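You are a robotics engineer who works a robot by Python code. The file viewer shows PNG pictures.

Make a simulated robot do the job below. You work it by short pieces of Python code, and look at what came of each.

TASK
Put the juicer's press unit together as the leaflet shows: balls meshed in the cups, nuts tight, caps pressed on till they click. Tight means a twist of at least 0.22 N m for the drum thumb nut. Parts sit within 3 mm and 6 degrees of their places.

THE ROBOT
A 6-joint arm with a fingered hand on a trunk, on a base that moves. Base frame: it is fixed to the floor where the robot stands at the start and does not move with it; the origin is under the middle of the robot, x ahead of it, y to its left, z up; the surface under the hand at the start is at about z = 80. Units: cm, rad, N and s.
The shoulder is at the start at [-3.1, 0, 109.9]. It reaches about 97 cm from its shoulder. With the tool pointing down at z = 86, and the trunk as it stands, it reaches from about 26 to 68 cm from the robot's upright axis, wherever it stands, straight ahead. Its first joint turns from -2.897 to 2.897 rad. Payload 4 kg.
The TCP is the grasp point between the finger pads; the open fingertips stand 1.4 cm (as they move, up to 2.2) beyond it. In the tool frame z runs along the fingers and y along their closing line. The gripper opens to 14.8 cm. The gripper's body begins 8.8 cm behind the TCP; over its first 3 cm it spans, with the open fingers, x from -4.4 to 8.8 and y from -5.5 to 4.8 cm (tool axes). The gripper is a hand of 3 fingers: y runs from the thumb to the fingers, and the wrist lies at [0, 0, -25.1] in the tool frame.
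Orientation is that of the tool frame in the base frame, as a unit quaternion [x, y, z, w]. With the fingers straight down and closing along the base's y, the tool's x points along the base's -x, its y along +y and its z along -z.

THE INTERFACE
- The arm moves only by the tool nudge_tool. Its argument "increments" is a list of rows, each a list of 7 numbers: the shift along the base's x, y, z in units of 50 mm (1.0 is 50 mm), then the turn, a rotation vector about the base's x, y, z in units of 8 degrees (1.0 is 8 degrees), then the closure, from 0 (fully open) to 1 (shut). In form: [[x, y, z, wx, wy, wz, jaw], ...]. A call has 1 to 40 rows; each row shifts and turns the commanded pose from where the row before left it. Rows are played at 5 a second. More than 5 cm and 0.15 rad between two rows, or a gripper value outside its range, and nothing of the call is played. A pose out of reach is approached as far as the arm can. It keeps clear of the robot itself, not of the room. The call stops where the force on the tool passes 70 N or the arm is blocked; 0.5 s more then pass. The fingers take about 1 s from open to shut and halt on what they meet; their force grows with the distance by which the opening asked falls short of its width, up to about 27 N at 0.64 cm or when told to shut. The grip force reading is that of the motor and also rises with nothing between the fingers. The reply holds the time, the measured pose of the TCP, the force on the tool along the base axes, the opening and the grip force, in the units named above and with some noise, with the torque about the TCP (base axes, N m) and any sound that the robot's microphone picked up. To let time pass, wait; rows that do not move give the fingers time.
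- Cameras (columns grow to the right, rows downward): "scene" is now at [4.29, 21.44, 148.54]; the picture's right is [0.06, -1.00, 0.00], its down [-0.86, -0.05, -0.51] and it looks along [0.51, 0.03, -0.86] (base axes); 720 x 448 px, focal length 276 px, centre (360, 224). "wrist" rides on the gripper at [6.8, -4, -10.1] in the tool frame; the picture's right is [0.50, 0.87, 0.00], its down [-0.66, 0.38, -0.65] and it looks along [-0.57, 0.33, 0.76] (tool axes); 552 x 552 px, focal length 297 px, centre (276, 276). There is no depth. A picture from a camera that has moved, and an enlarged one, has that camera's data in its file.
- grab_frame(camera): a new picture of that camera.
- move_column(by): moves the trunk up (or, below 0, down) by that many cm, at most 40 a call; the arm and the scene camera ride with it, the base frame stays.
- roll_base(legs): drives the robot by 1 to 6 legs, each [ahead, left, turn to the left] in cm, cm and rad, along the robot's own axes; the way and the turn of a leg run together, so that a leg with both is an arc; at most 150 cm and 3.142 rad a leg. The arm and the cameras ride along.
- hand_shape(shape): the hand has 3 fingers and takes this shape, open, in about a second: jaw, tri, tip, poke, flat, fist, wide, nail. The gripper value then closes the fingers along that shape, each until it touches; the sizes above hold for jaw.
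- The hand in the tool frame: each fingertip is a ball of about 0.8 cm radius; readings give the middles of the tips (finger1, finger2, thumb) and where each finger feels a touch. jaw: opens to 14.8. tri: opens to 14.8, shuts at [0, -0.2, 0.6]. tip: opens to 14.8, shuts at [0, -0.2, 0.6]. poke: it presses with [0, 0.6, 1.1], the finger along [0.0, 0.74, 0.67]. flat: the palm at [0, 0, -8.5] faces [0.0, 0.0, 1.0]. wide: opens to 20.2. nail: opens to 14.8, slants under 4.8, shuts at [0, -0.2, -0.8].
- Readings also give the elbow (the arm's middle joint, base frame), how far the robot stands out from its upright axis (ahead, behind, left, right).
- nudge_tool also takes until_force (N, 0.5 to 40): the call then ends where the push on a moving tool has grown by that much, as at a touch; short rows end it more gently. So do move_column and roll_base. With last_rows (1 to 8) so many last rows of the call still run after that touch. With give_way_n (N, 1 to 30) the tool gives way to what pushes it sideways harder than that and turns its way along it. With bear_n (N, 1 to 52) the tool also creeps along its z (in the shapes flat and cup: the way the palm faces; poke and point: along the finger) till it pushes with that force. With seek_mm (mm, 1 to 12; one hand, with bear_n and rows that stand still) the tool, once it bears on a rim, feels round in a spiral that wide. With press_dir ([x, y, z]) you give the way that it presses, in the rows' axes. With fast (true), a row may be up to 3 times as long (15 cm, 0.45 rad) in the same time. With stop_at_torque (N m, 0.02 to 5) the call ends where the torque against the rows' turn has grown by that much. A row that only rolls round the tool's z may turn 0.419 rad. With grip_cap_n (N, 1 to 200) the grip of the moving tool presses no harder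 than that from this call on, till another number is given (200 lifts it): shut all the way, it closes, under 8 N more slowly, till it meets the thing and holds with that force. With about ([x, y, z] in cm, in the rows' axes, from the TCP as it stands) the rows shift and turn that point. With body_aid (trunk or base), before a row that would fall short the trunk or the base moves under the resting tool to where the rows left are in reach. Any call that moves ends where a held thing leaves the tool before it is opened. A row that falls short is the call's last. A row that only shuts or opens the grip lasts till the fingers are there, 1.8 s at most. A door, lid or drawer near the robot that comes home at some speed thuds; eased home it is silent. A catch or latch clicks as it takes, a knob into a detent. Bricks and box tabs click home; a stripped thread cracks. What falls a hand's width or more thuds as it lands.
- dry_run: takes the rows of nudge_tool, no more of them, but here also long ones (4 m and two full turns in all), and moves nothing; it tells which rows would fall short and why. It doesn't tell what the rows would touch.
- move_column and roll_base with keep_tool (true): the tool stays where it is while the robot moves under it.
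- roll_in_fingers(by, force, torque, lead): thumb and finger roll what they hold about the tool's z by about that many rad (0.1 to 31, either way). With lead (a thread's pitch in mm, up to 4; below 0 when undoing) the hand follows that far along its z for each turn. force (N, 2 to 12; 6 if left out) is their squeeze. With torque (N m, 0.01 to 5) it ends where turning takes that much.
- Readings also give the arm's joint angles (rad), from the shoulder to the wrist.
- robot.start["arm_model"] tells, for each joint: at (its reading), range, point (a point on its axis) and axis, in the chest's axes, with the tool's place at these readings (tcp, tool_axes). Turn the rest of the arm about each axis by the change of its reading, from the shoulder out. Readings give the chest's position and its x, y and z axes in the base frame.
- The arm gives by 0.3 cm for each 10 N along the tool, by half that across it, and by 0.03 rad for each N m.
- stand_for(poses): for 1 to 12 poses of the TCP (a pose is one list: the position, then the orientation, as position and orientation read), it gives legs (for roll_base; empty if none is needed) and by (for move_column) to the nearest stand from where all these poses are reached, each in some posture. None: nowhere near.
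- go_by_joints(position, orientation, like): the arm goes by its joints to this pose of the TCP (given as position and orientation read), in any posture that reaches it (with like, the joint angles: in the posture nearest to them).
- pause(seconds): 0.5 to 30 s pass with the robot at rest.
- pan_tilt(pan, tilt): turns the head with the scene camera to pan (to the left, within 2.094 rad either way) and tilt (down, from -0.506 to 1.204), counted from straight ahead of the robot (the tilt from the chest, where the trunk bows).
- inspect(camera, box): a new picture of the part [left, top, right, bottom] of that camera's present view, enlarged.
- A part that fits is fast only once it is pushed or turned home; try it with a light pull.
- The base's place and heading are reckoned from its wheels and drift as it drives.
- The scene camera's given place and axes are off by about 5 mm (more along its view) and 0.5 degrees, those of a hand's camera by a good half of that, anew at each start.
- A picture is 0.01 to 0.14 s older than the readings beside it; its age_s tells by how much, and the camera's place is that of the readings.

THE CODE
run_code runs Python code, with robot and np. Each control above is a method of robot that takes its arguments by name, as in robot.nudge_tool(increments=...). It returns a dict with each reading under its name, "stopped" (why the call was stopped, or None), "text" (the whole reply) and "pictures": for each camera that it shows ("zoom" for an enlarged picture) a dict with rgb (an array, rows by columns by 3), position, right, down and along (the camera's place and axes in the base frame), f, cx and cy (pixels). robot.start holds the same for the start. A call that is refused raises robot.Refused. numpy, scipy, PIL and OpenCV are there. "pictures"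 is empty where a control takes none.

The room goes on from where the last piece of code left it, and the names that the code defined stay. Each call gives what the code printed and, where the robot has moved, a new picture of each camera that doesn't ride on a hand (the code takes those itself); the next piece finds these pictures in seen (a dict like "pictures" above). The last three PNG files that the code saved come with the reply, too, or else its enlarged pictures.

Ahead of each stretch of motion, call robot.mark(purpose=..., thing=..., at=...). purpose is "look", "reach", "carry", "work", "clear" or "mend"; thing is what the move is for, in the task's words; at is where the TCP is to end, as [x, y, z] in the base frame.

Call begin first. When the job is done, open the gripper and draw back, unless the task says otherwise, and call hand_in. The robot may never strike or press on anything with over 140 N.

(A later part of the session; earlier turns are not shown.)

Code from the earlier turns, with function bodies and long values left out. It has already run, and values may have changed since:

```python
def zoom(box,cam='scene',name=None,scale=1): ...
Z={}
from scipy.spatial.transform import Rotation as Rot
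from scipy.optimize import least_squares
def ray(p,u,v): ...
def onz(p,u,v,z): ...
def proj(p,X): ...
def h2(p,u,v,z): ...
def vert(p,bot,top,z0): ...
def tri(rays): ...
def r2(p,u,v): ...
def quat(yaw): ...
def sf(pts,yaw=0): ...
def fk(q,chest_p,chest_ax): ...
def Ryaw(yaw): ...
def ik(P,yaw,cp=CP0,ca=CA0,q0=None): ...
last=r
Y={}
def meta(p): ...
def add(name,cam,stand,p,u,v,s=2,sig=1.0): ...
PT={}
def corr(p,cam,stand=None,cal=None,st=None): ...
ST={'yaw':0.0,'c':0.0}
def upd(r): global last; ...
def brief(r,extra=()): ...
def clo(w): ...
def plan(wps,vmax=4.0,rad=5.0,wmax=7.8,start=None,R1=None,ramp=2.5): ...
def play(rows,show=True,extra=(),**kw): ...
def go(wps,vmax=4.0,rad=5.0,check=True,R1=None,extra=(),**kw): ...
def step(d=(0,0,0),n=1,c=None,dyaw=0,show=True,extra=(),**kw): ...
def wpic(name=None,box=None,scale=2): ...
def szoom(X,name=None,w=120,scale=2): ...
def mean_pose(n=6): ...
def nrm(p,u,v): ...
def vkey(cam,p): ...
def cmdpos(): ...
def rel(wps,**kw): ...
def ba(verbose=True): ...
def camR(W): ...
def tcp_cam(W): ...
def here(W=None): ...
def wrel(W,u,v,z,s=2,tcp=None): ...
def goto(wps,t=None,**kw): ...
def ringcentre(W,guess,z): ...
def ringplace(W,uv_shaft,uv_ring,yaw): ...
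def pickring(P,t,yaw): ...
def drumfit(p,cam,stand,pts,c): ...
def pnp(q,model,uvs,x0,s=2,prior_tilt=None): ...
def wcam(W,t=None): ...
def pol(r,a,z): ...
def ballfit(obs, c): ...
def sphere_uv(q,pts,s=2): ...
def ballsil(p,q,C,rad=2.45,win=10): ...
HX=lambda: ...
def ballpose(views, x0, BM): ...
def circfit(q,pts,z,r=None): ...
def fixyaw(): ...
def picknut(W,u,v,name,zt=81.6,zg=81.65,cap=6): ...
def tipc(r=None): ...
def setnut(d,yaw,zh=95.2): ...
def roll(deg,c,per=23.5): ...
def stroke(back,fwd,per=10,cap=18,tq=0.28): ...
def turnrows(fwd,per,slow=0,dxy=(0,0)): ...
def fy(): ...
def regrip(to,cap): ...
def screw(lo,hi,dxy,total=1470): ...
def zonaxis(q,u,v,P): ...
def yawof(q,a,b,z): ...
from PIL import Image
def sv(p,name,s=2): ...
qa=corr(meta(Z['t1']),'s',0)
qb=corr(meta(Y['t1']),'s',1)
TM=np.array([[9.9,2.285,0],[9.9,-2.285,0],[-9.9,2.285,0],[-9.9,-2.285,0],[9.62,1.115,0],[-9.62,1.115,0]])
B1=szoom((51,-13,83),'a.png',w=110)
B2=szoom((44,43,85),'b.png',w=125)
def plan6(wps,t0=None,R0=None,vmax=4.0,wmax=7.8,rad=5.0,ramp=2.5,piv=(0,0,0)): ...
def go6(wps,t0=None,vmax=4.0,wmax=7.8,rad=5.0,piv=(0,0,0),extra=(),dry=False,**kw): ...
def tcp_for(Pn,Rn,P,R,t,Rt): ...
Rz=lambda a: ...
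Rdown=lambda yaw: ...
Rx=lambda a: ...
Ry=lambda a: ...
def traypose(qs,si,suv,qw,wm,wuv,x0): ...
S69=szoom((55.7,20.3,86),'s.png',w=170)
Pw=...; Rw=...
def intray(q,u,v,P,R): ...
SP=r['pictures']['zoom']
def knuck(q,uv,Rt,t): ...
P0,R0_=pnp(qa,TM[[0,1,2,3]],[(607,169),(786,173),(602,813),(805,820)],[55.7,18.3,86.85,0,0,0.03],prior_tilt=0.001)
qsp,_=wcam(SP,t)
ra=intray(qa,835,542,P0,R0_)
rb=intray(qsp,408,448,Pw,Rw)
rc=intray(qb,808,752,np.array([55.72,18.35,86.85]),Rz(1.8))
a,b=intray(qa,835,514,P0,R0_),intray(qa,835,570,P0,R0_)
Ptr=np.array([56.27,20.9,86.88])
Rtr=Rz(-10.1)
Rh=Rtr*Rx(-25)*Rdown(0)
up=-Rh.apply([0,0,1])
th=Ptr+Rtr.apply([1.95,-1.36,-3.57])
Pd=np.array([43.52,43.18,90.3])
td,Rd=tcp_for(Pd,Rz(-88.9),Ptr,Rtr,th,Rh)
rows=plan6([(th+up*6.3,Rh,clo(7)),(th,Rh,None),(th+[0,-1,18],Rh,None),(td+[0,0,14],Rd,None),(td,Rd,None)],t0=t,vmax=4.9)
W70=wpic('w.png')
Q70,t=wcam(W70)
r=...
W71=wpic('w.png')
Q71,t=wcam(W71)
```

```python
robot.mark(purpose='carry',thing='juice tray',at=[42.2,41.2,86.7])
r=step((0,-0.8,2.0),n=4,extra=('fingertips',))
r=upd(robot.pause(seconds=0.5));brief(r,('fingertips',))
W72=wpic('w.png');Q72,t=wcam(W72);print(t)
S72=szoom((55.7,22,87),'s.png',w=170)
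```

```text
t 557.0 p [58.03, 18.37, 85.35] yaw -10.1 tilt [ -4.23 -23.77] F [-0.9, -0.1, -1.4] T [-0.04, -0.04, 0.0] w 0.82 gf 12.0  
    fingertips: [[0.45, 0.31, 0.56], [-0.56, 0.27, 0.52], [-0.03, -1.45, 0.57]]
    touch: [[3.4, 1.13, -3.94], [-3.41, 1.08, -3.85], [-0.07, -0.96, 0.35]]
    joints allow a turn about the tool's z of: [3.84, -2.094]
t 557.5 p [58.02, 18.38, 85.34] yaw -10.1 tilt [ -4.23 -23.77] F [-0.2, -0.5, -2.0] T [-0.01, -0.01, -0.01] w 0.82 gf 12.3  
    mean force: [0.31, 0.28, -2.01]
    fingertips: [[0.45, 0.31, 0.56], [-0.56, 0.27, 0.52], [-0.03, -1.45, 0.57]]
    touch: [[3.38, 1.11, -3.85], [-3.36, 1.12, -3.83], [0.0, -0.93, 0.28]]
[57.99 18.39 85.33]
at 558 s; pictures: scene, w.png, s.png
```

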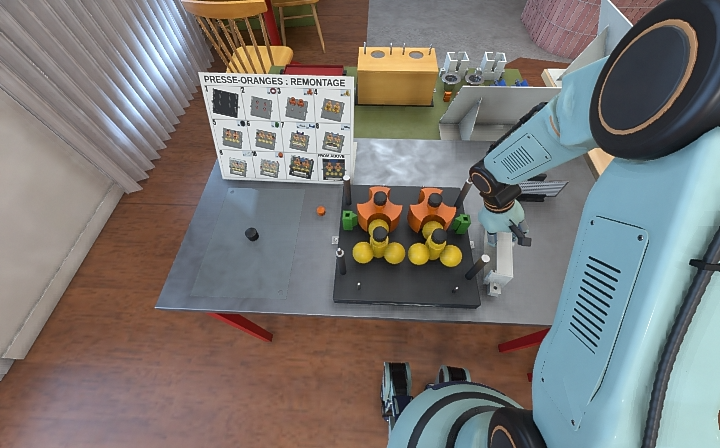

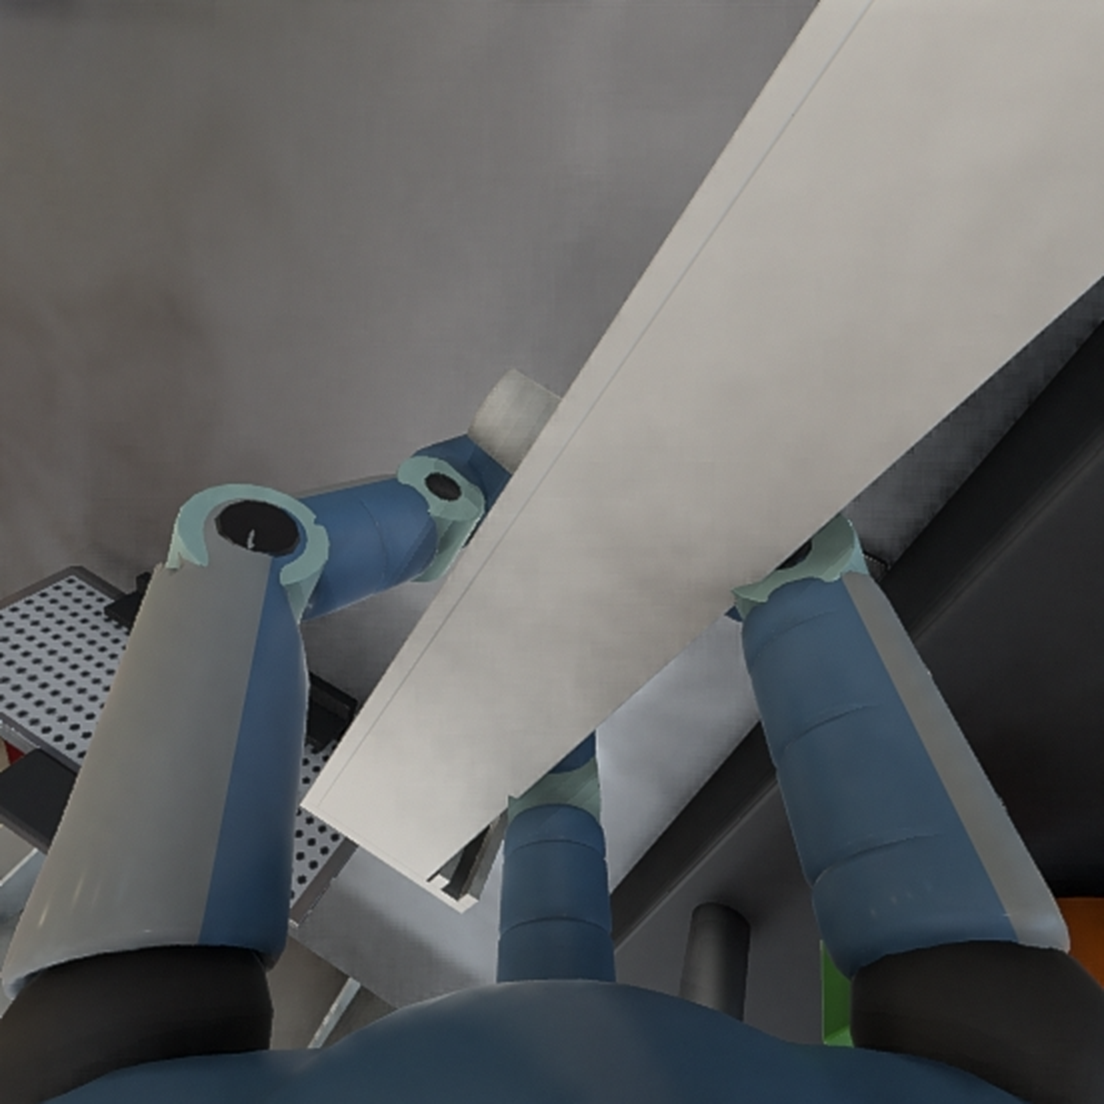

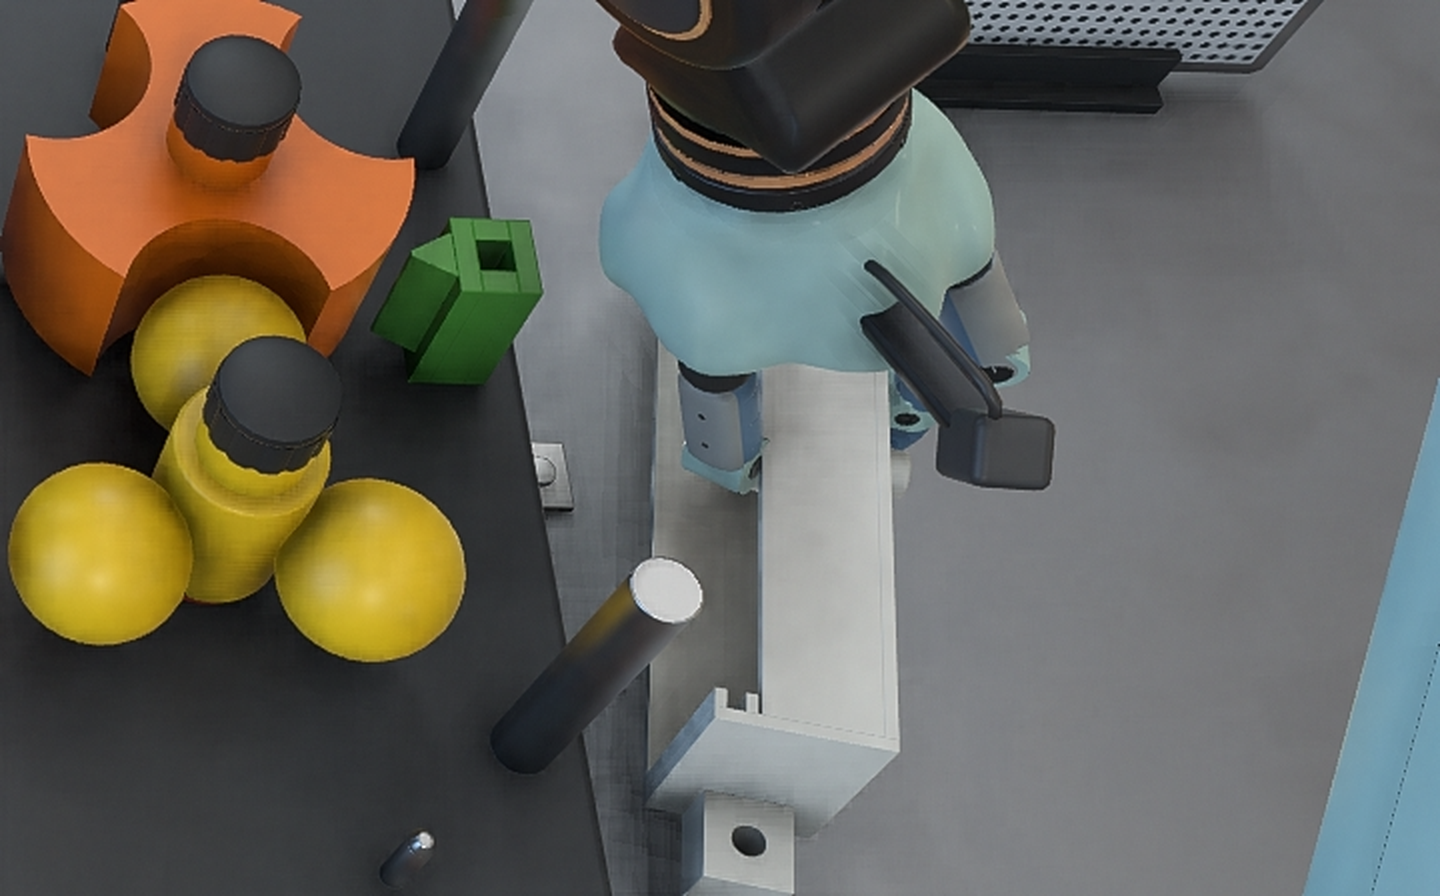

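```python
def fitpose(views,x0,verbose=True,camsig=0.12,tiltprior=None):
    """views: list of (q, pts[(model,uv)], lines[(m0,m1,uv)]); each camera may be off by camsig cm"""
    def pose(x): return x[:3],Rot.from_rotvec([x[3],x[4],0])*Rot.from_euler('z',x[5])
    def f(x):
        P,R=pose(x);res=[]
        for k,(q,pts,lines) in enumerate(views):
            o=x[6+3*k:9+3*k]
            for m,uv in pts: res+=list((proj(q,R.apply(m)+P+o)*2-np.array(uv))/1.5)
            for a,b,uv in lines:
                O,d=r2(q,*uv);A=R.apply(a)+P+o;B=R.apply(b)+P+o;n=np.cross(A-O,B-O);res.append(n@d/np.linalg.norm(n)*q['f']*2/1.5)
            res+=list(o/camsig)
        if tiltprior: res+=list(x[3:5]/tiltprior)
        return np.array(res)
    s=least_squares(f,np.r_[x0,np.zeros(3*len(views))]);P,R=pose(s.x)
    if verbose:
        C=np.linalg.inv(s.jac.T@s.jac);sd=np.sqrt(np.diag(C))
        print('pos',P.round(2),'lean',np.degrees(R.apply([0,0,1])[:2]).round(2),'yaw %.2f'%np.degrees(s.x[5]),'rms %.2f'%np.sqrt(np.mean(s.fun**2)),'sd',np.degrees(sd[3:6]).round(2),'cam offs',s.x[6:].round(2))
    return P,R,s.x[6:].reshape(-1,3)
RO,RS,FO,FS,RFr,RFf=TM
LS=(RS,FS);LR=(RFr,RFf)
vw=(Q72,[(RO,(463,913)),(RS,(301,804)),(RFr,(426,880)),((0,-3.5,-2.45),(490,400))],[(*LS,(820,0)),(*LS,(560,402)),(*LR,(1103,277)),(*LR,(840,513))])
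vs=(corr(meta(S72),'s'),[(FO,(719,719)),(FS,(900,750)),((-9.9,2.285,-6.9),(646,805)),((-11.27,0,-4.75),(748,840)),((-9.07,2.285,0),(716,688))],[(*LR,(762,500)),(*LS,(889,430))])
fitpose([vw],[56,20,89,0,0,-0.17]);fitpose([vs],[56,20,89,0,0,-0.17])
Pt,Rt_,offs=fitpose([vw,vs],[56,20,89,0,0,-0.17])
Rt=Rot.from_quat(last['orientation'])
print('TCP in tray',Rt_.inv().apply(t-Pt))
qb2=corr(meta(B2),'s');print('pins seen',h2(qb2,172,429,86.45),h2(qb2,1303,474,86.45),PT['pinFL'],PT['pinFR'])
```

```text
pos [56.3  20.32 88.78] lean [0.83 4.87] yaw -10.55 rms 0.27 sd [0.39 0.18 0.09] cam offs [-0.  0. -0.]
pos [56.47 20.12 88.25] lean [0.69 4.7 ] yaw -10.26 rms 0.76 sd [0.39 0.48 0.36] cam offs [ 0. -0. -0.]
pos [56.3  20.31 88.73] lean [0.81 4.88] yaw -10.52 rms 0.66 sd [0.26 0.15 0.08] cam offs [-0.    0.01  0.05  0.   -0.01 -0.05]
TCP in tray [ 2.01 -1.28 -3.52]
pins seen [43.32 54.41 86.45] [43.77 31.88 86.45] [43.29 54.46 86.48] [43.75 31.9  86.48]
at 558 s; pictures: none, as the robot has not moved
```

```python
HP=Rt.inv().apply(Pt-t);HR=Rt.inv()*Rt_     # tray in the tool frame
def tcp_at(Pn,Rn):
    Rh=Rn*HR.inv();return np.array(Pn)-Rh.apply(HP),Rh
pinC=(np.array([43.305,54.435])+np.array([43.76,31.89]))/2;yawT=np.degrees(np.arctan2(31.89-54.435,43.76-43.305));print(pinC,yawT)
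a,Ra=tcp_at((55.8,20.0,103.0),Rz(-10.5))
b,Rb=tcp_at((44.5,40,103.0),Rz(-84))
c,Rc=tcp_at((*pinC,100.5),Rz(yawT))
d,Rd=tcp_at((*pinC,94.2),Rz(yawT));print(a,b,c,d)
go6([(a,Ra,None),(b,Rb,None),(c,Rc,None),(d,Rd,None)],t0=t,vmax=3.5,wmax=6.5,rad=2.5,extra=('fingertips',))
W73=wpic('w.png');Q73,t=wcam(W73);print(t)
S73=szoom((43.5,43.2,89),'s.png',w=150)
```

```text
[43.53 43.16] -88.84382164121375
[57.55 18.37 99.48] [43.44 37.86 99.48] [42.29 41.12 96.98] [42.29 41.12 90.68]
t 562.0 p [42.35, 41.0, 90.62] yaw -88.4 tilt [-19.71  -0.36] F [-0.4, 0.0, -1.4] T [-0.04, 0.02, 0.03] w 0.81 gf 12.2  
    fingertips: [[0.45, 0.31, 0.56], [-0.56, 0.27, 0.52], [-0.03, -1.45, 0.57]]
    touch: [[3.44, 1.1, -3.92], [-3.4, 1.11, -3.93], [0.03, -0.93, 0.32]]
    joints allow a turn about the tool's z of: [2.793, -3.142]
[42.32 41.11 90.66]
at 562 s; pictures: scene, w.png, s.png
```

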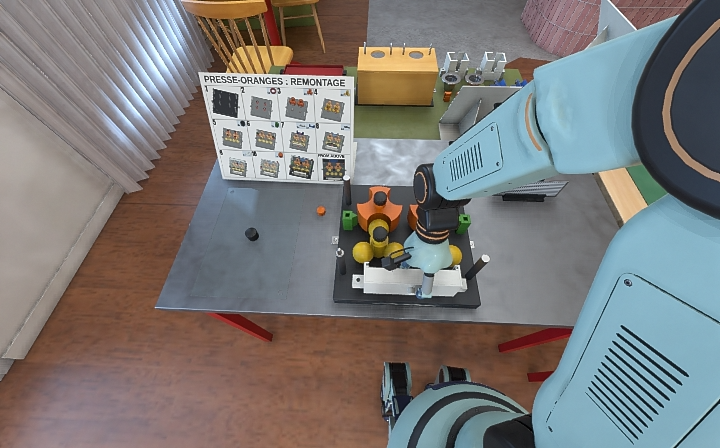

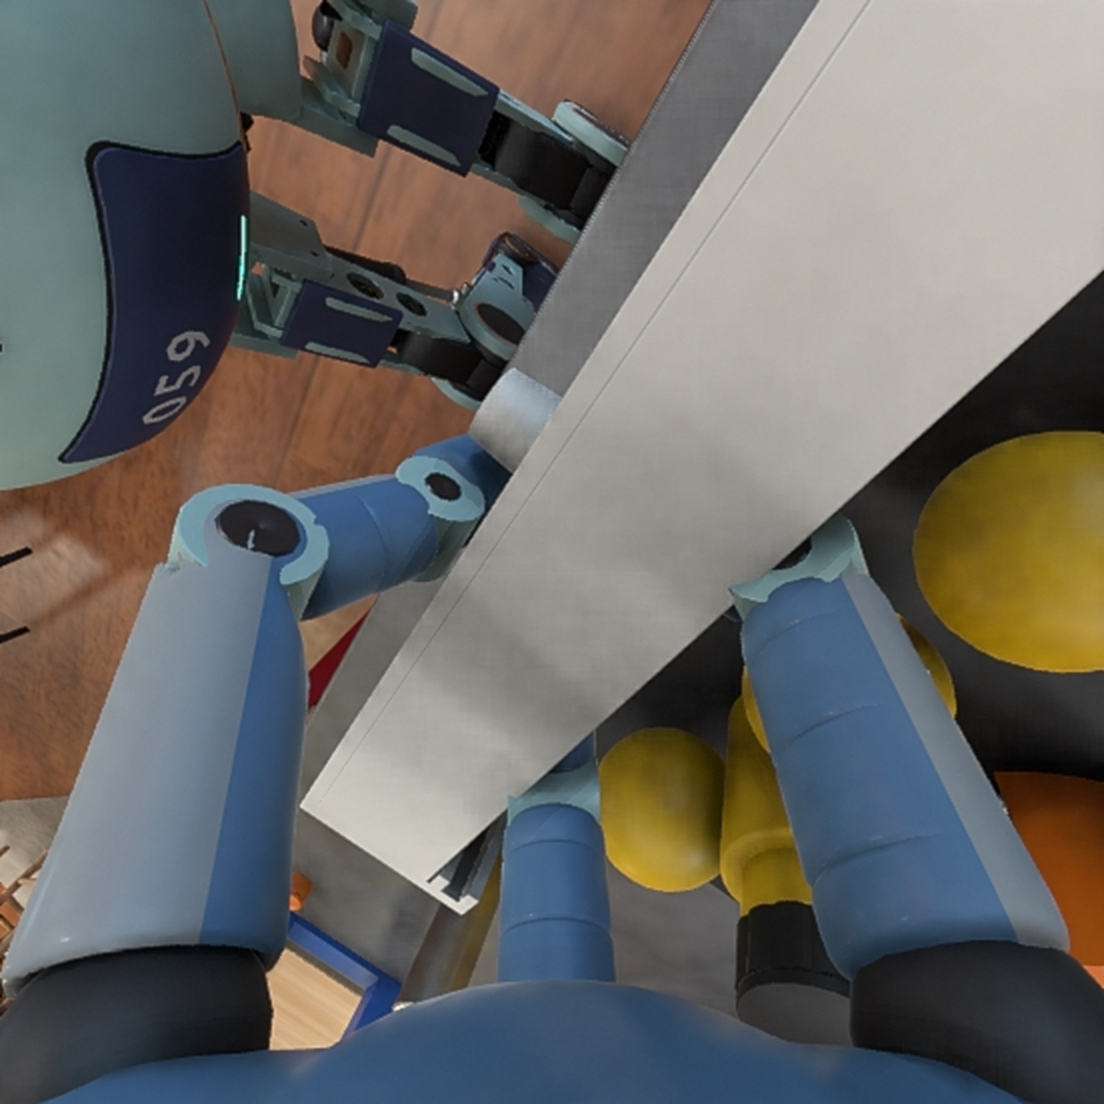

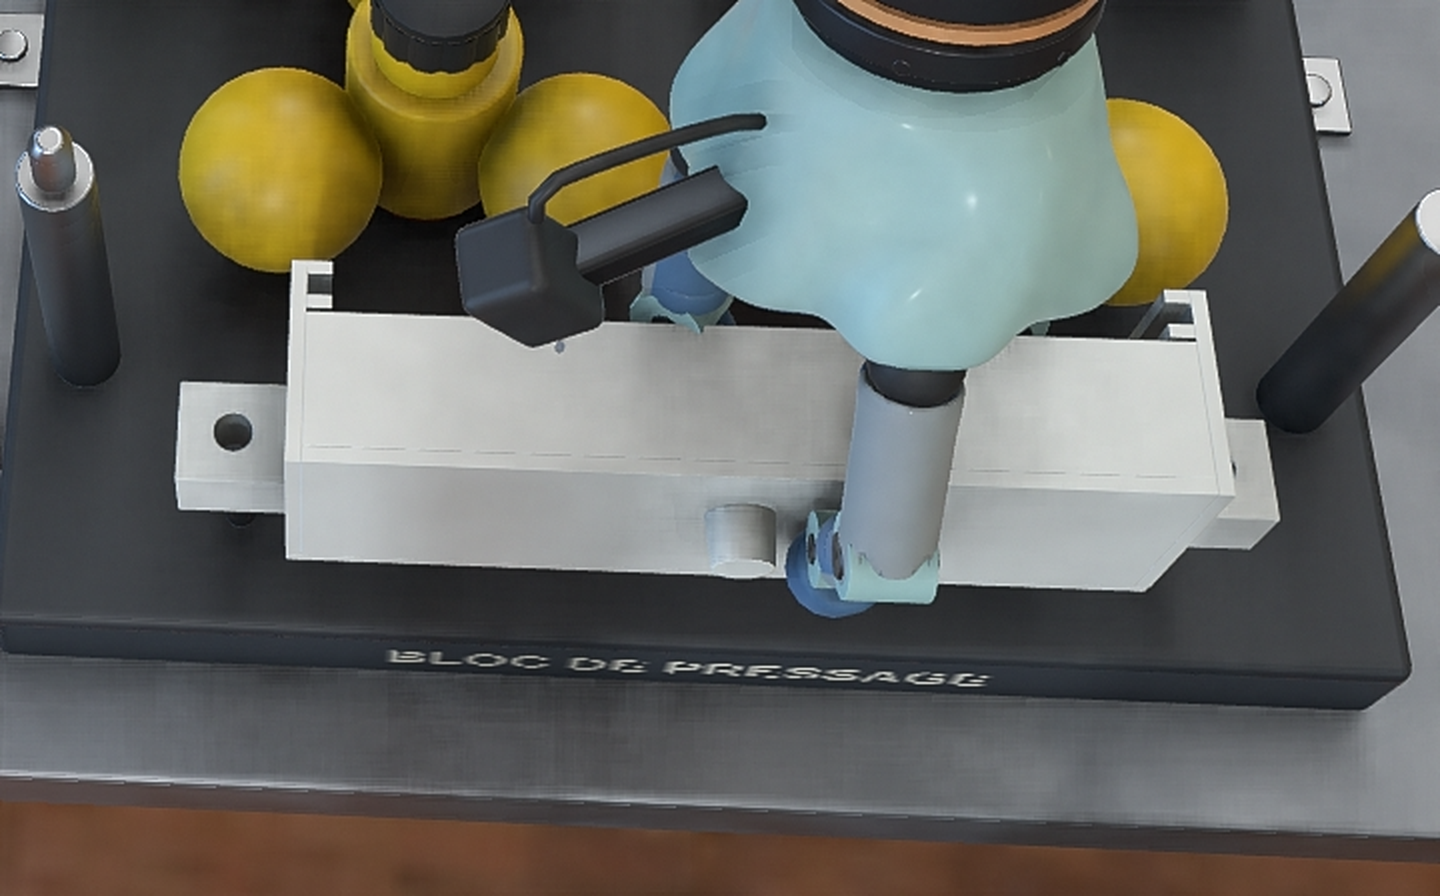

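```python
qs=corr(meta(S73),'s')
vw=(Q73,[(RO,(462,914)),(RS,(300,805)),(RFr,(426,881)),((0,-3.5,-2.45),(490,400))],[(*LS,(819,0)),(*LS,(560,402)),(*LR,(1103,272)),(*LR,(838,513))])
vs=(qs,[(FO,(291,261)),(FS,(285,461)),(RO,(1206,291)),(RS,(1235,495)),((-9.9,-2.285,-6.9),(286,558)),((9.9,-2.285,-6.9),(1145,591)),((-11.27,0,-4.75),(233,432))],[])
x0=[43.5,43.2,94.2,0,0,np.radians(-88.8)]
Pw,Rw,_=fitpose([vw],x0);Ps,Rs,_=fitpose([vs],x0)
Pt,Rt_,offs=fitpose([vw,vs],x0)
HB=np.array([[-11.27,0,-6.9],[11.27,0,-6.9]])
for n,P_,R_ in (('w',Pw,Rw),('s',Ps,Rs),('j',Pt+offs[1],Rt_)): print(n,(R_.apply(HB)+P_).round(2).tolist())
print('pins',h2(qb2,172,429,86.45),h2(qb2,1303,474,86.45))
# reference: post pin in both zooms
print(h2(qs,50,140,96.3),PT['postFL'],h2(qs,1320,89,80.51),PT['rivR'])
print('ears',[Rs.inv().apply(h2(qs,u,v,Ps[2]-4.75)-Ps).round(2) for u,v in ((180,381),(175,479),(1265,421),(1279,521))])
S73b=szoom((43.3,54.4,87.5),'s.png',w=50)
```

```text
pos [43.57 43.15 94.21] lean [0.16 0.15] yaw -88.81 rms 0.31 sd [0.19 0.39 0.09] cam offs [-0. -0.  0.]
pos [43.41 43.33 94.47] lean [-0.02  0.52] yaw -88.81 rms 0.58 sd [0.25 0.26 0.12] cam offs [ 0. -0.  0.]
pos [43.5  43.24 94.32] lean [0.11 0.31] yaw -88.78 rms 0.65 sd [0.14 0.21 0.07] cam offs [ 0.07 -0.07 -0.12 -0.07  0.07  0.12]
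w [[43.32, 54.4, 87.28], [43.78, 31.86, 87.34]]
s [[43.18, 54.54, 87.47], [43.65, 32.0, 87.67]]
j [[43.17, 54.54, 87.47], [43.65, 32.01, 87.59]]
pins [43.32 54.41 86.45] [43.77 31.88 86.45]
[47.18 58.67 96.3 ] [47.19 58.72 96.31] [58.37 24.62 80.51] [58.38 24.8  80.51]
ears [array([-12.51,   1.13,  -4.64]), array([-12.49,  -1.22,  -4.64]), array([12.51,  1.17, -4.86]), array([12.47, -1.19, -4.86])]
at 562 s; pictures: s.png
```

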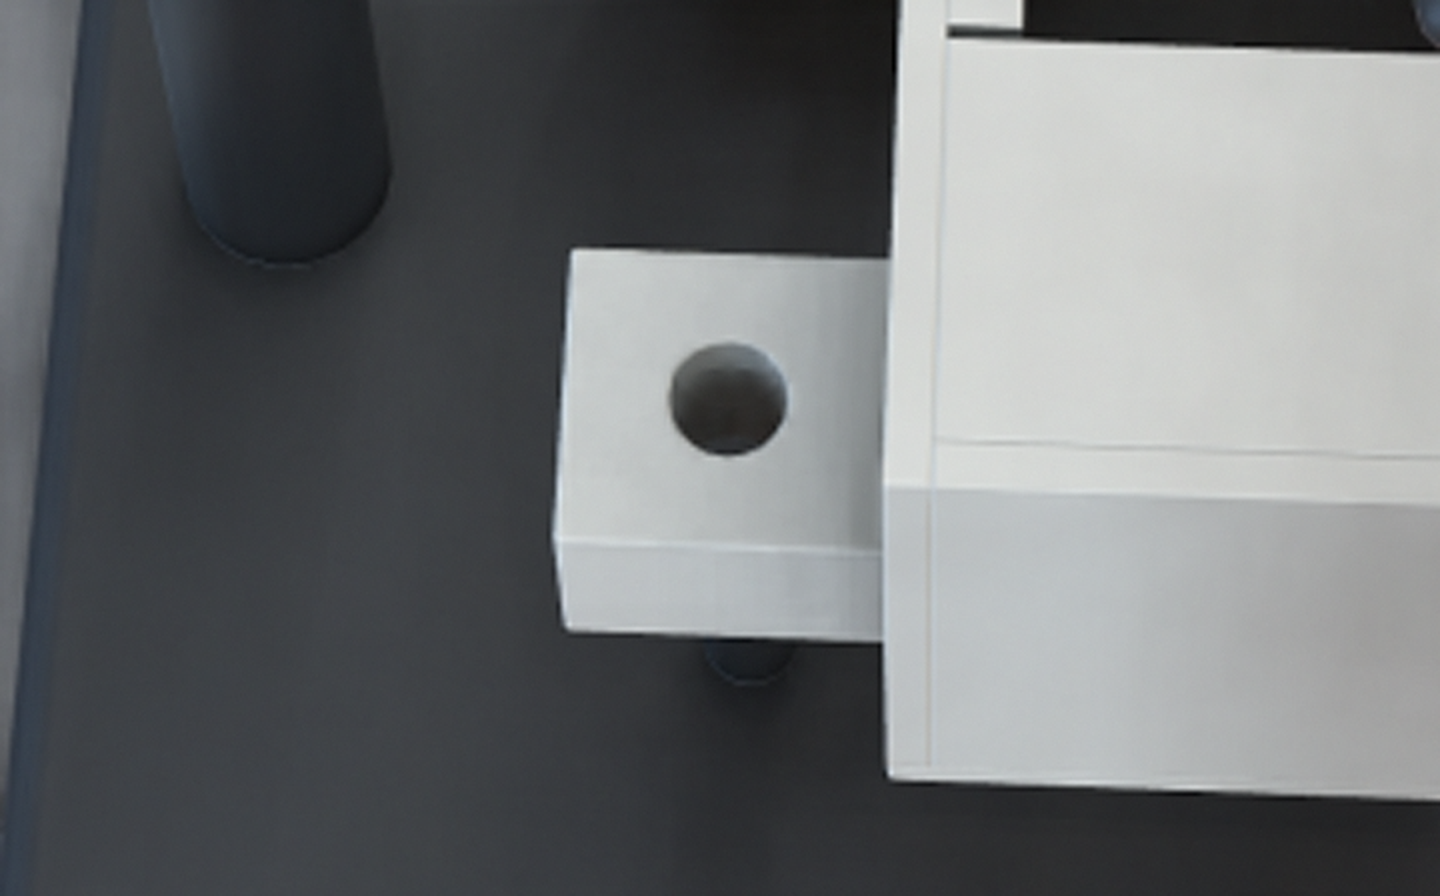

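```python
step((0.03,-0.04,-0.4),n=1,show=False)
r=step((0,0,-3.8),n=12,until_force=3.5,extra=('fingertips',))
W74=wpic('w.png');Q74,t=wcam(W74);print(t)
S74=szoom((43.5,43.2,88),'s.png',w=150)
```

```text
t 565.6 p [42.28, 40.91, 86.86] yaw -88.4 tilt [-19.71  -0.36] F [-0.3, -0.1, -1.6] T [0.02, 0.04, 0.0] w 0.67 gf 12.1 STOP: stopped in row 12: the force on the tool changed by as much as was asked; the commanded pose now lies on the row's line, as far along as the tool got
    fingertips: [[0.52, 0.2, 0.48], [-0.46, 0.25, 0.52], [0.01, -1.55, 0.65]]
    touch: [[3.55, 1.09, -3.87], [-3.43, 1.06, -3.87], [0.04, -1.04, 0.44]]
    joints allow a turn about the tool's z of: [2.793, -3.142]
    stopped in row 12: the force on the tool changed by as much as was asked; the commanded pose now lies on the row's line, as far along as the tool got
[42.3  41.02 86.87]
at 566 s; pictures: scene, w.png, s.png
```

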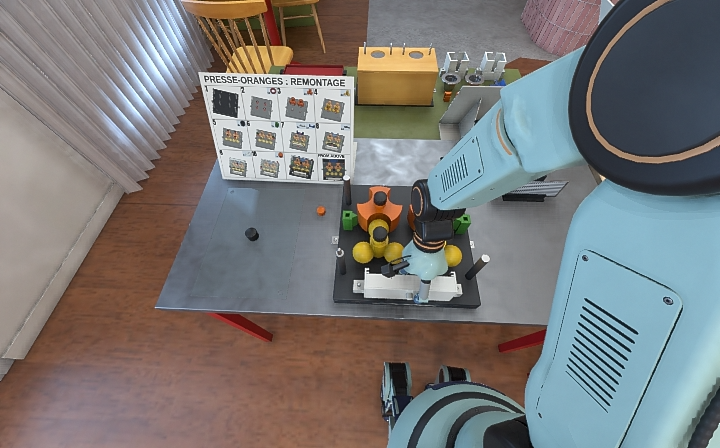

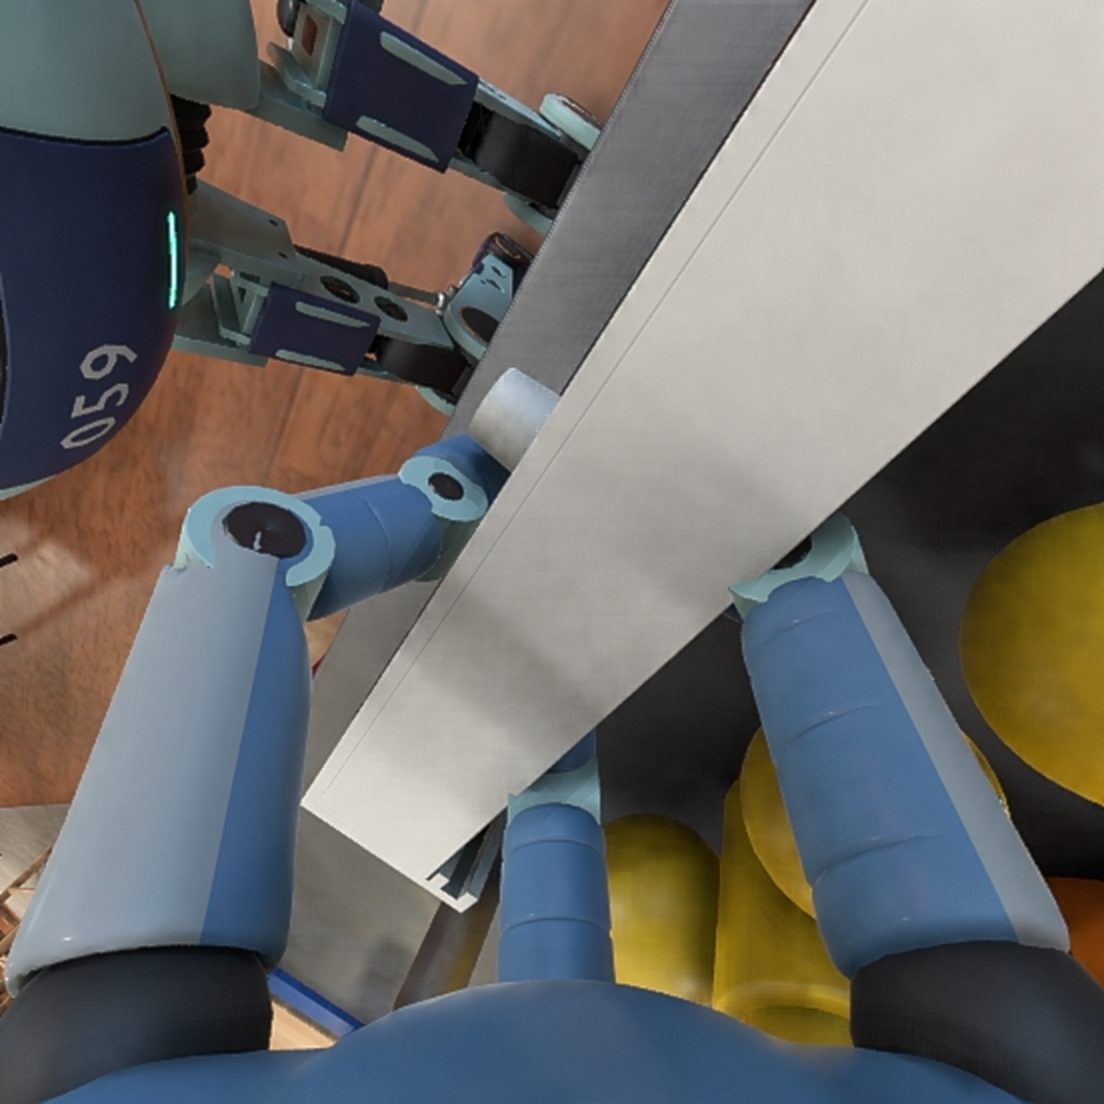

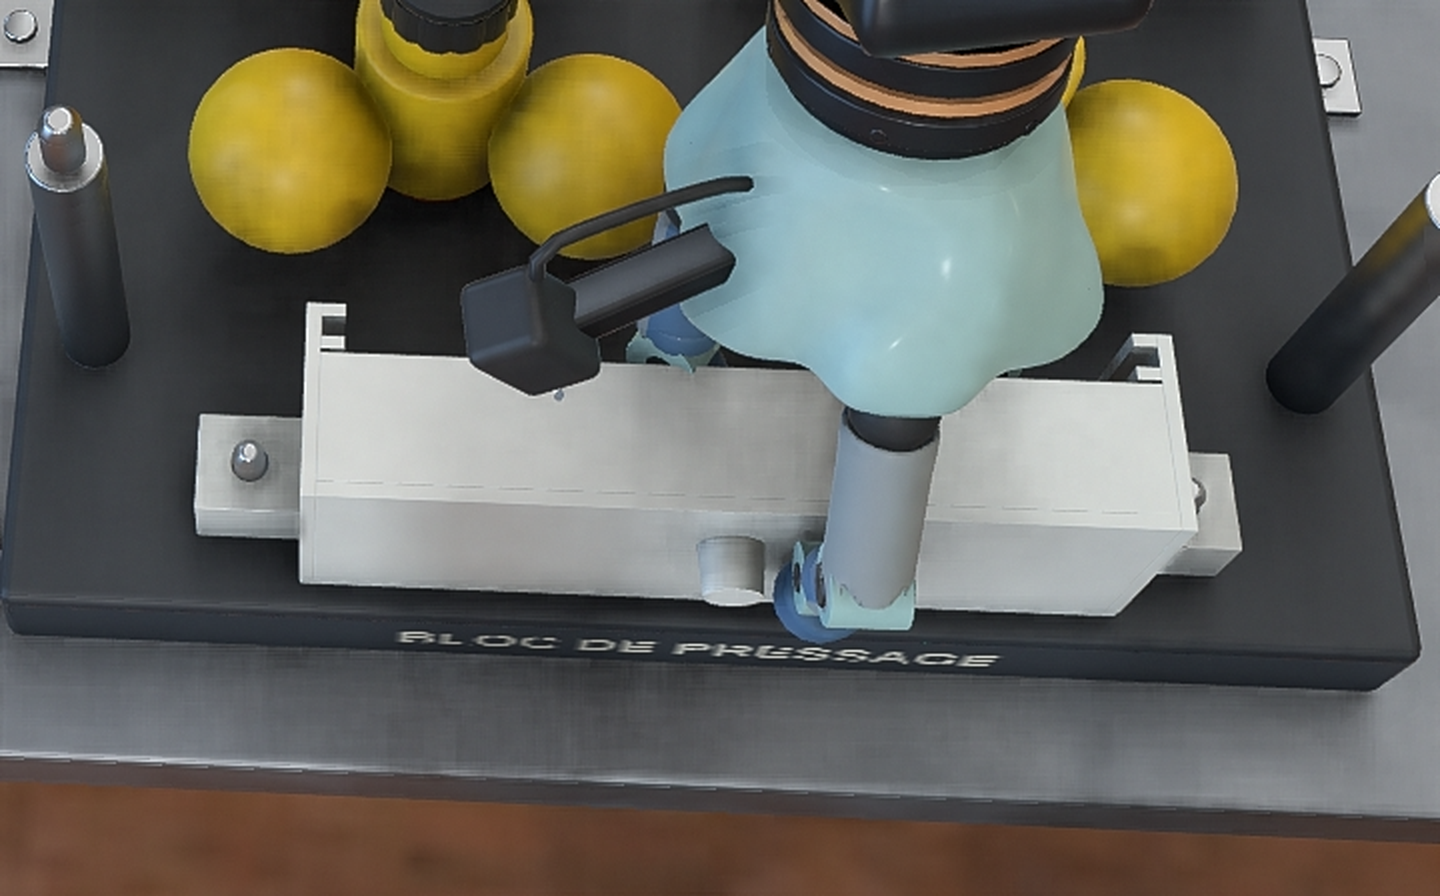

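```python
sv(Y['r3'],'a.png');sv(Z['r2'],'b.png');sv(Z['r3'],'c.png')
```

```text
at 566 s; pictures: a.png, b.png, c.png
```

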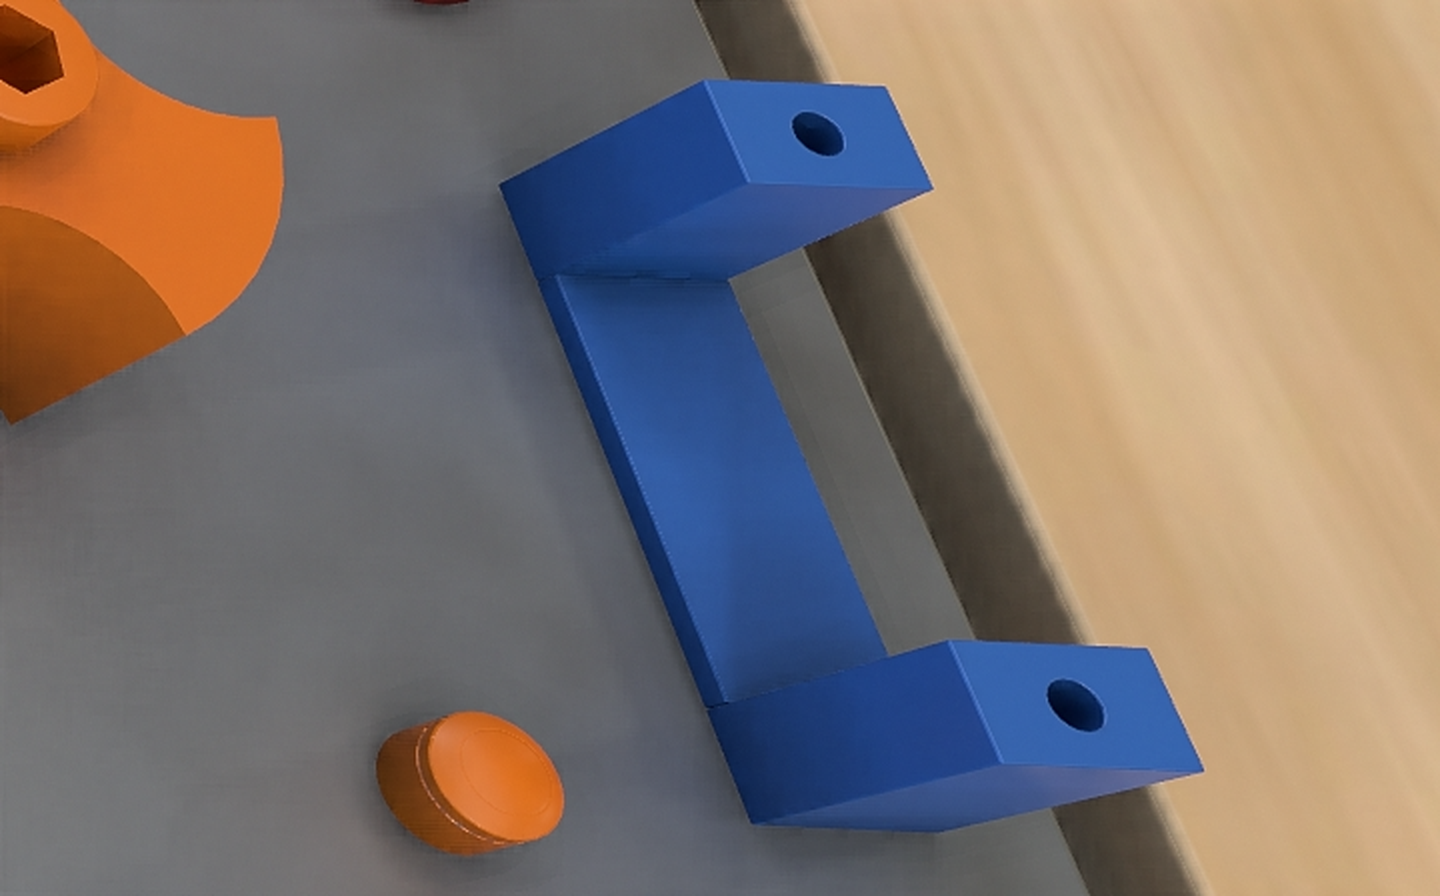

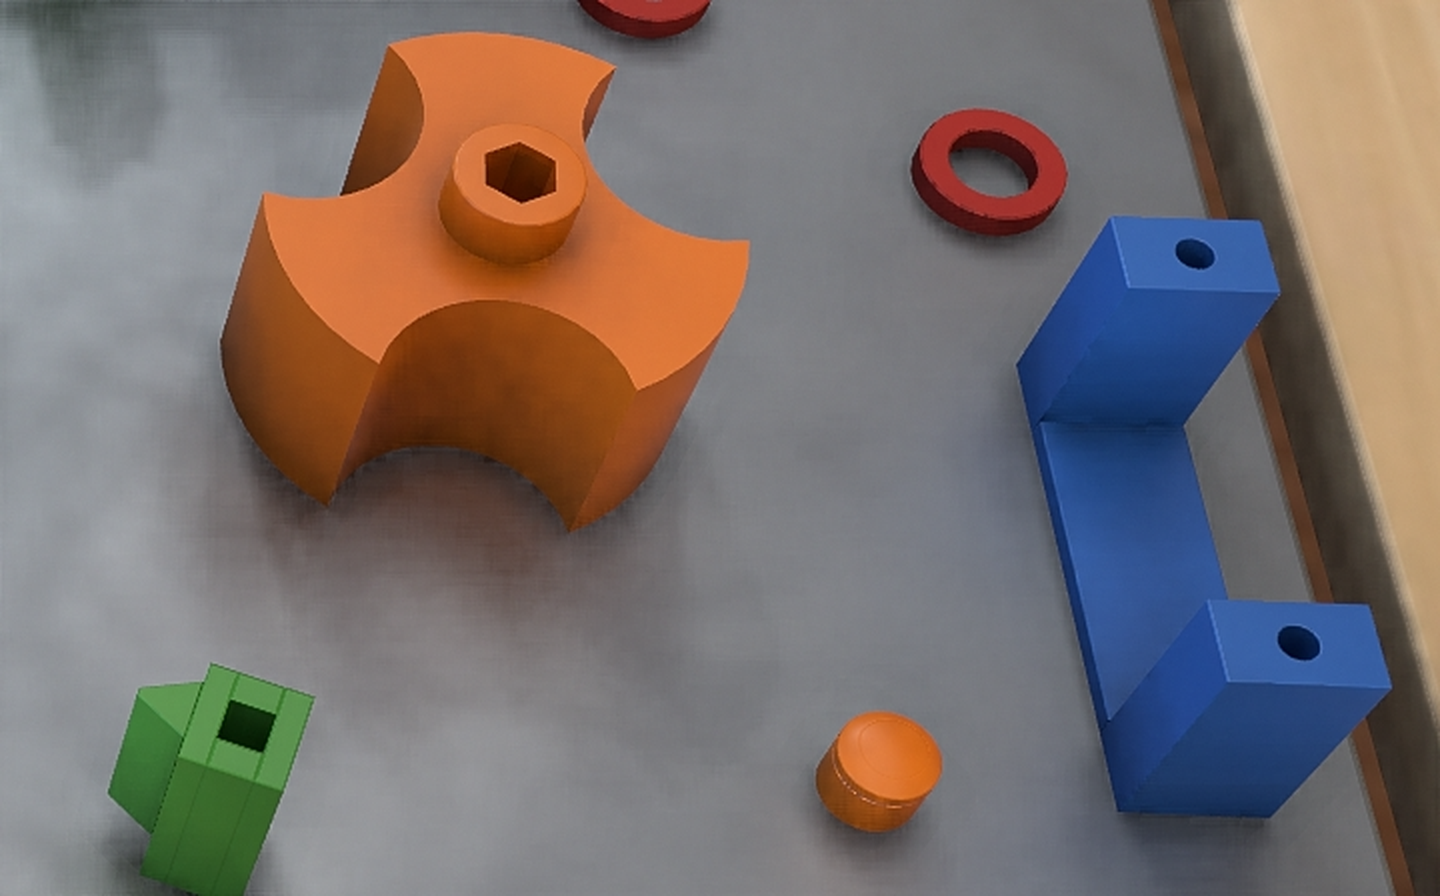

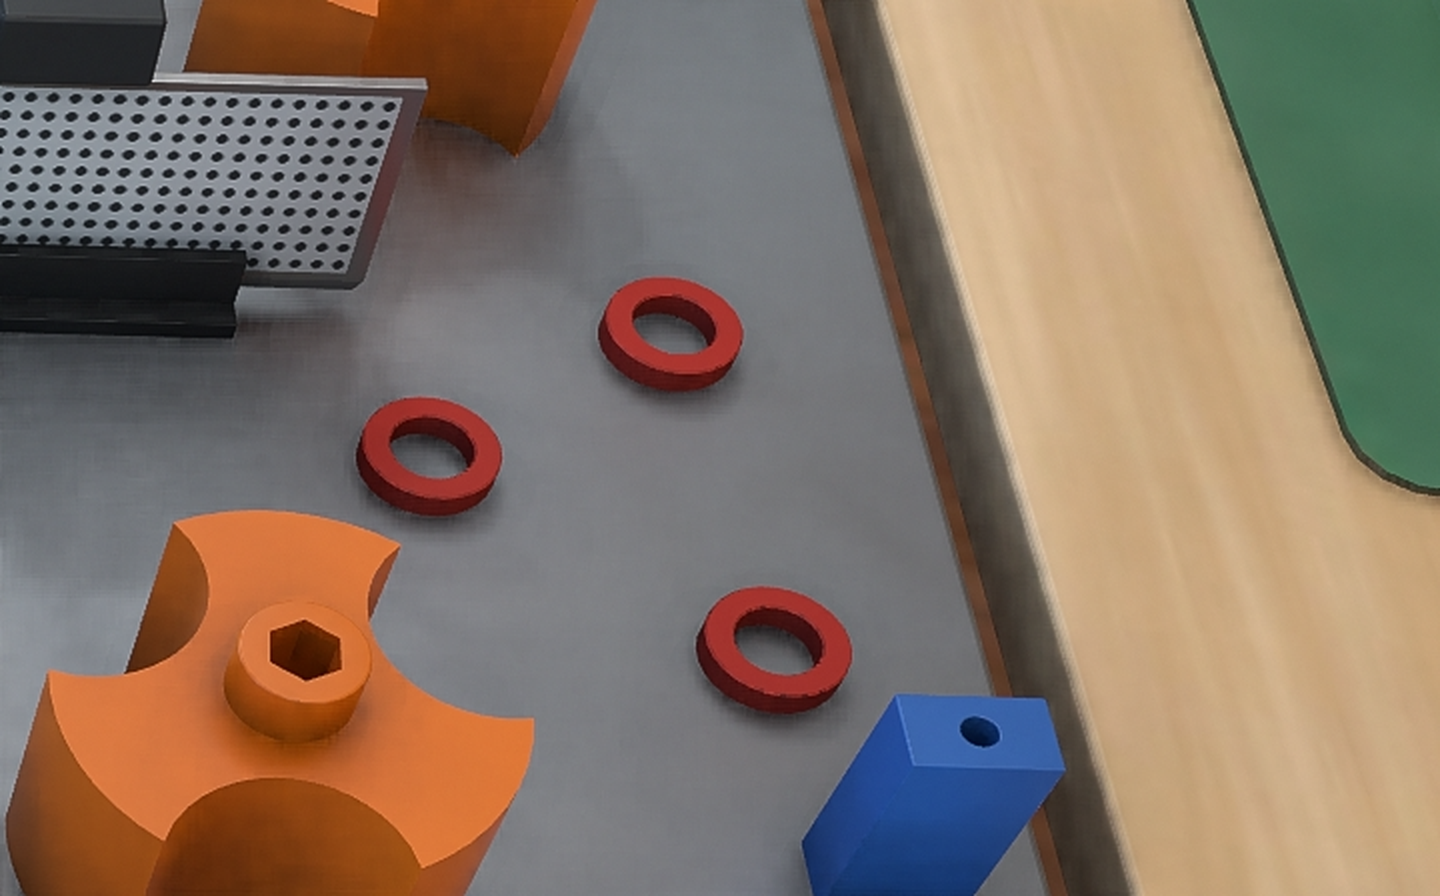

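```python
q1=corr(meta(Y['r3']),'s',1);q0=corr(meta(Z['r2']),'s',0);q3=corr(meta(B1),'s',3)
for n,a,b in (('rear-far-left',(705,80),(1112,217)),('rear-far-right',(885,87),(1259,221)),('rear-near-left',(748,182),(1128,289)),('rear-near-right',(934,189),(1280,293)),('front-far-left',(949,640),(1209,600)),('front-far-right',(1147,648),(1369,605)),('front-near-left',(1001,763),(1227,683)),('front-near-right',(1204,771),(1391,688)),('bottom near-left',(752,824),(1118,811)),('bottom far-left',(500,186),(1017,367))):
    print(n,tri([r2(q1,*a),r2(q0,*b)]),h2(q1,*a,85.8 if 'bot' not in n else 79.95))
print('B1',[h2(q3,u,v,85.8).round(2) for u,v in ((667,85),(858,93),(716,191),(912,197),(788,141))],h2(q3,425,216,79.95))
# wooden table's top edge
def plane(q,a,b):
    o,d1=r2(q,*a);_,d2=r2(q,*b);n=np.cross(d1,d2);return n/np.linalg.norm(n),o
n1,o1=plane(q1,(795,0),(1210,895));n0,o0=plane(q0,(1235,0),(1439,600))
for x in (45,60): print(np.linalg.solve([n1,n0,[1,0,0]],[n1@o1,n0@o0,x]))
print('own table edge',h2(q0,1150,0,79.95),h2(q0,1390,895,79.95))
```

```text
rear-far-left (array([ 57.25, -12.37,  85.81]), [0.02, 0.02]) [ 57.25 -12.36  85.8 ]
rear-far-right (array([ 57.28, -15.81,  85.89]), [0.02, 0.02]) [ 57.3  -15.87  85.8 ]
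rear-near-left (array([ 55.11, -12.4 ,  85.78]), [0.0, 0.0]) [ 55.1  -12.38  85.8 ]
rear-near-right (array([ 55.15, -15.91,  85.84]), [0.01, 0.01]) [ 55.16 -15.94  85.8 ]
front-far-left (array([ 46.29, -12.61,  85.79]), [0.02, 0.02]) [ 46.27 -12.58  85.8 ]
front-far-right (array([ 46.35, -16.11,  85.83]), [0.03, 0.03]) [ 46.34 -16.1   85.8 ]
front-near-left (array([ 44.11, -12.6 ,  85.81]), [0.01, 0.01]) [ 44.1  -12.59  85.8 ]
front-near-right (array([ 44.19, -16.13,  85.83]), [0.02, 0.02]) [ 44.18 -16.14  85.8 ]
bottom near-left (array([ 44.11, -12.58,  79.93]), [0.03, 0.03]) [ 44.09 -12.54  79.95]
bottom far-left (array([ 57.22, -12.37,  79.85]), [0.0, 0.0]) [ 57.17 -12.28  79.95]
B1 [array([ 57.3 , -12.43,  85.8 ]), array([ 57.34, -15.94,  85.8 ]), array([ 55.09, -12.39,  85.8 ]), array([ 55.18, -15.95,  85.8 ]), array([ 56.23, -14.18,  85.8 ])] [ 57.2  -12.3   79.95]
[ 45.   -24.33  76.15]
[ 60.   -22.26  77.93]
own table edge [ 70.08 -17.98  79.95] [ 42.28 -18.48  79.95]
at 566 s; pictures: none, as the robot has not moved
```

```python
Rt=Rot.from_quat(last['orientation']);up=-Rt.apply([0,0,1])
robot.mark(purpose='clear',thing='juice tray',at=[45.0,41.0,93.0])
step(n=1,c=clo(3.0),show=False)
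go6([(t+[0.55,0,0],Rt,clo(7.0))],t0=t,vmax=0.3,extra=('fingertips',))
t=here()
robot.mark(purpose='reach',thing='blue holder',at=[50.64,-10.07,85.3])
go6([(t+up*6.5,Rt,None),((45.5,38,99),Rdown(-85),None),((48.5,12,98.5),None,None),((50.64,-10.07,92),Rdown(-58.95),None)],t0=t,vmax=4.0,rad=3)
r=upd(robot.hand_shape(shape='wide'));ST['c']=0;brief(r,('fingertips',))
W75=wpic('w.png');Q75,t=wcam(W75);print(t)
S75=szoom((43.5,43.2,88),'s.png',w=150)
```

```text
t 567.9 p [42.86, 41.12, 86.88] yaw -88.3 tilt [-19.54  -0.53] F [0.5, -0.3, 0.2] T [0.0, 0.03, 0.01] w 6.9 gf 0.1  
    fingertips: [[3.79, 2.08, 0.66], [-3.66, 2.09, 0.54], [-0.06, -4.19, 0.59]]
    joints allow a turn about the tool's z of: [2.793, -3.142]
t 572.1 p [50.55, -10.11, 92.08] yaw -58.8 tilt [-0.46  0.13] F [0.1, 0.3, -0.8] T [0.0, -0.01, 0.01] w 6.9 gf 0.0  
    joints allow a turn about the tool's z of: [4.538, -1.396]
t 573.0 p [50.55, -10.08, 92.1] yaw -58.8 tilt [-0.51  0.03] F [-0.8, -0.4, -0.6] T [-0.03, 0.01, -0.02] w 16.8 gf 0.0  
    fingertips: [[9.39, 5.31, -1.07], [-9.36, 5.53, -1.13], [-0.05, -10.4, -0.8]]
[ 50.56 -10.1   92.12]
at 573 s; pictures: scene, w.png, s.png
```

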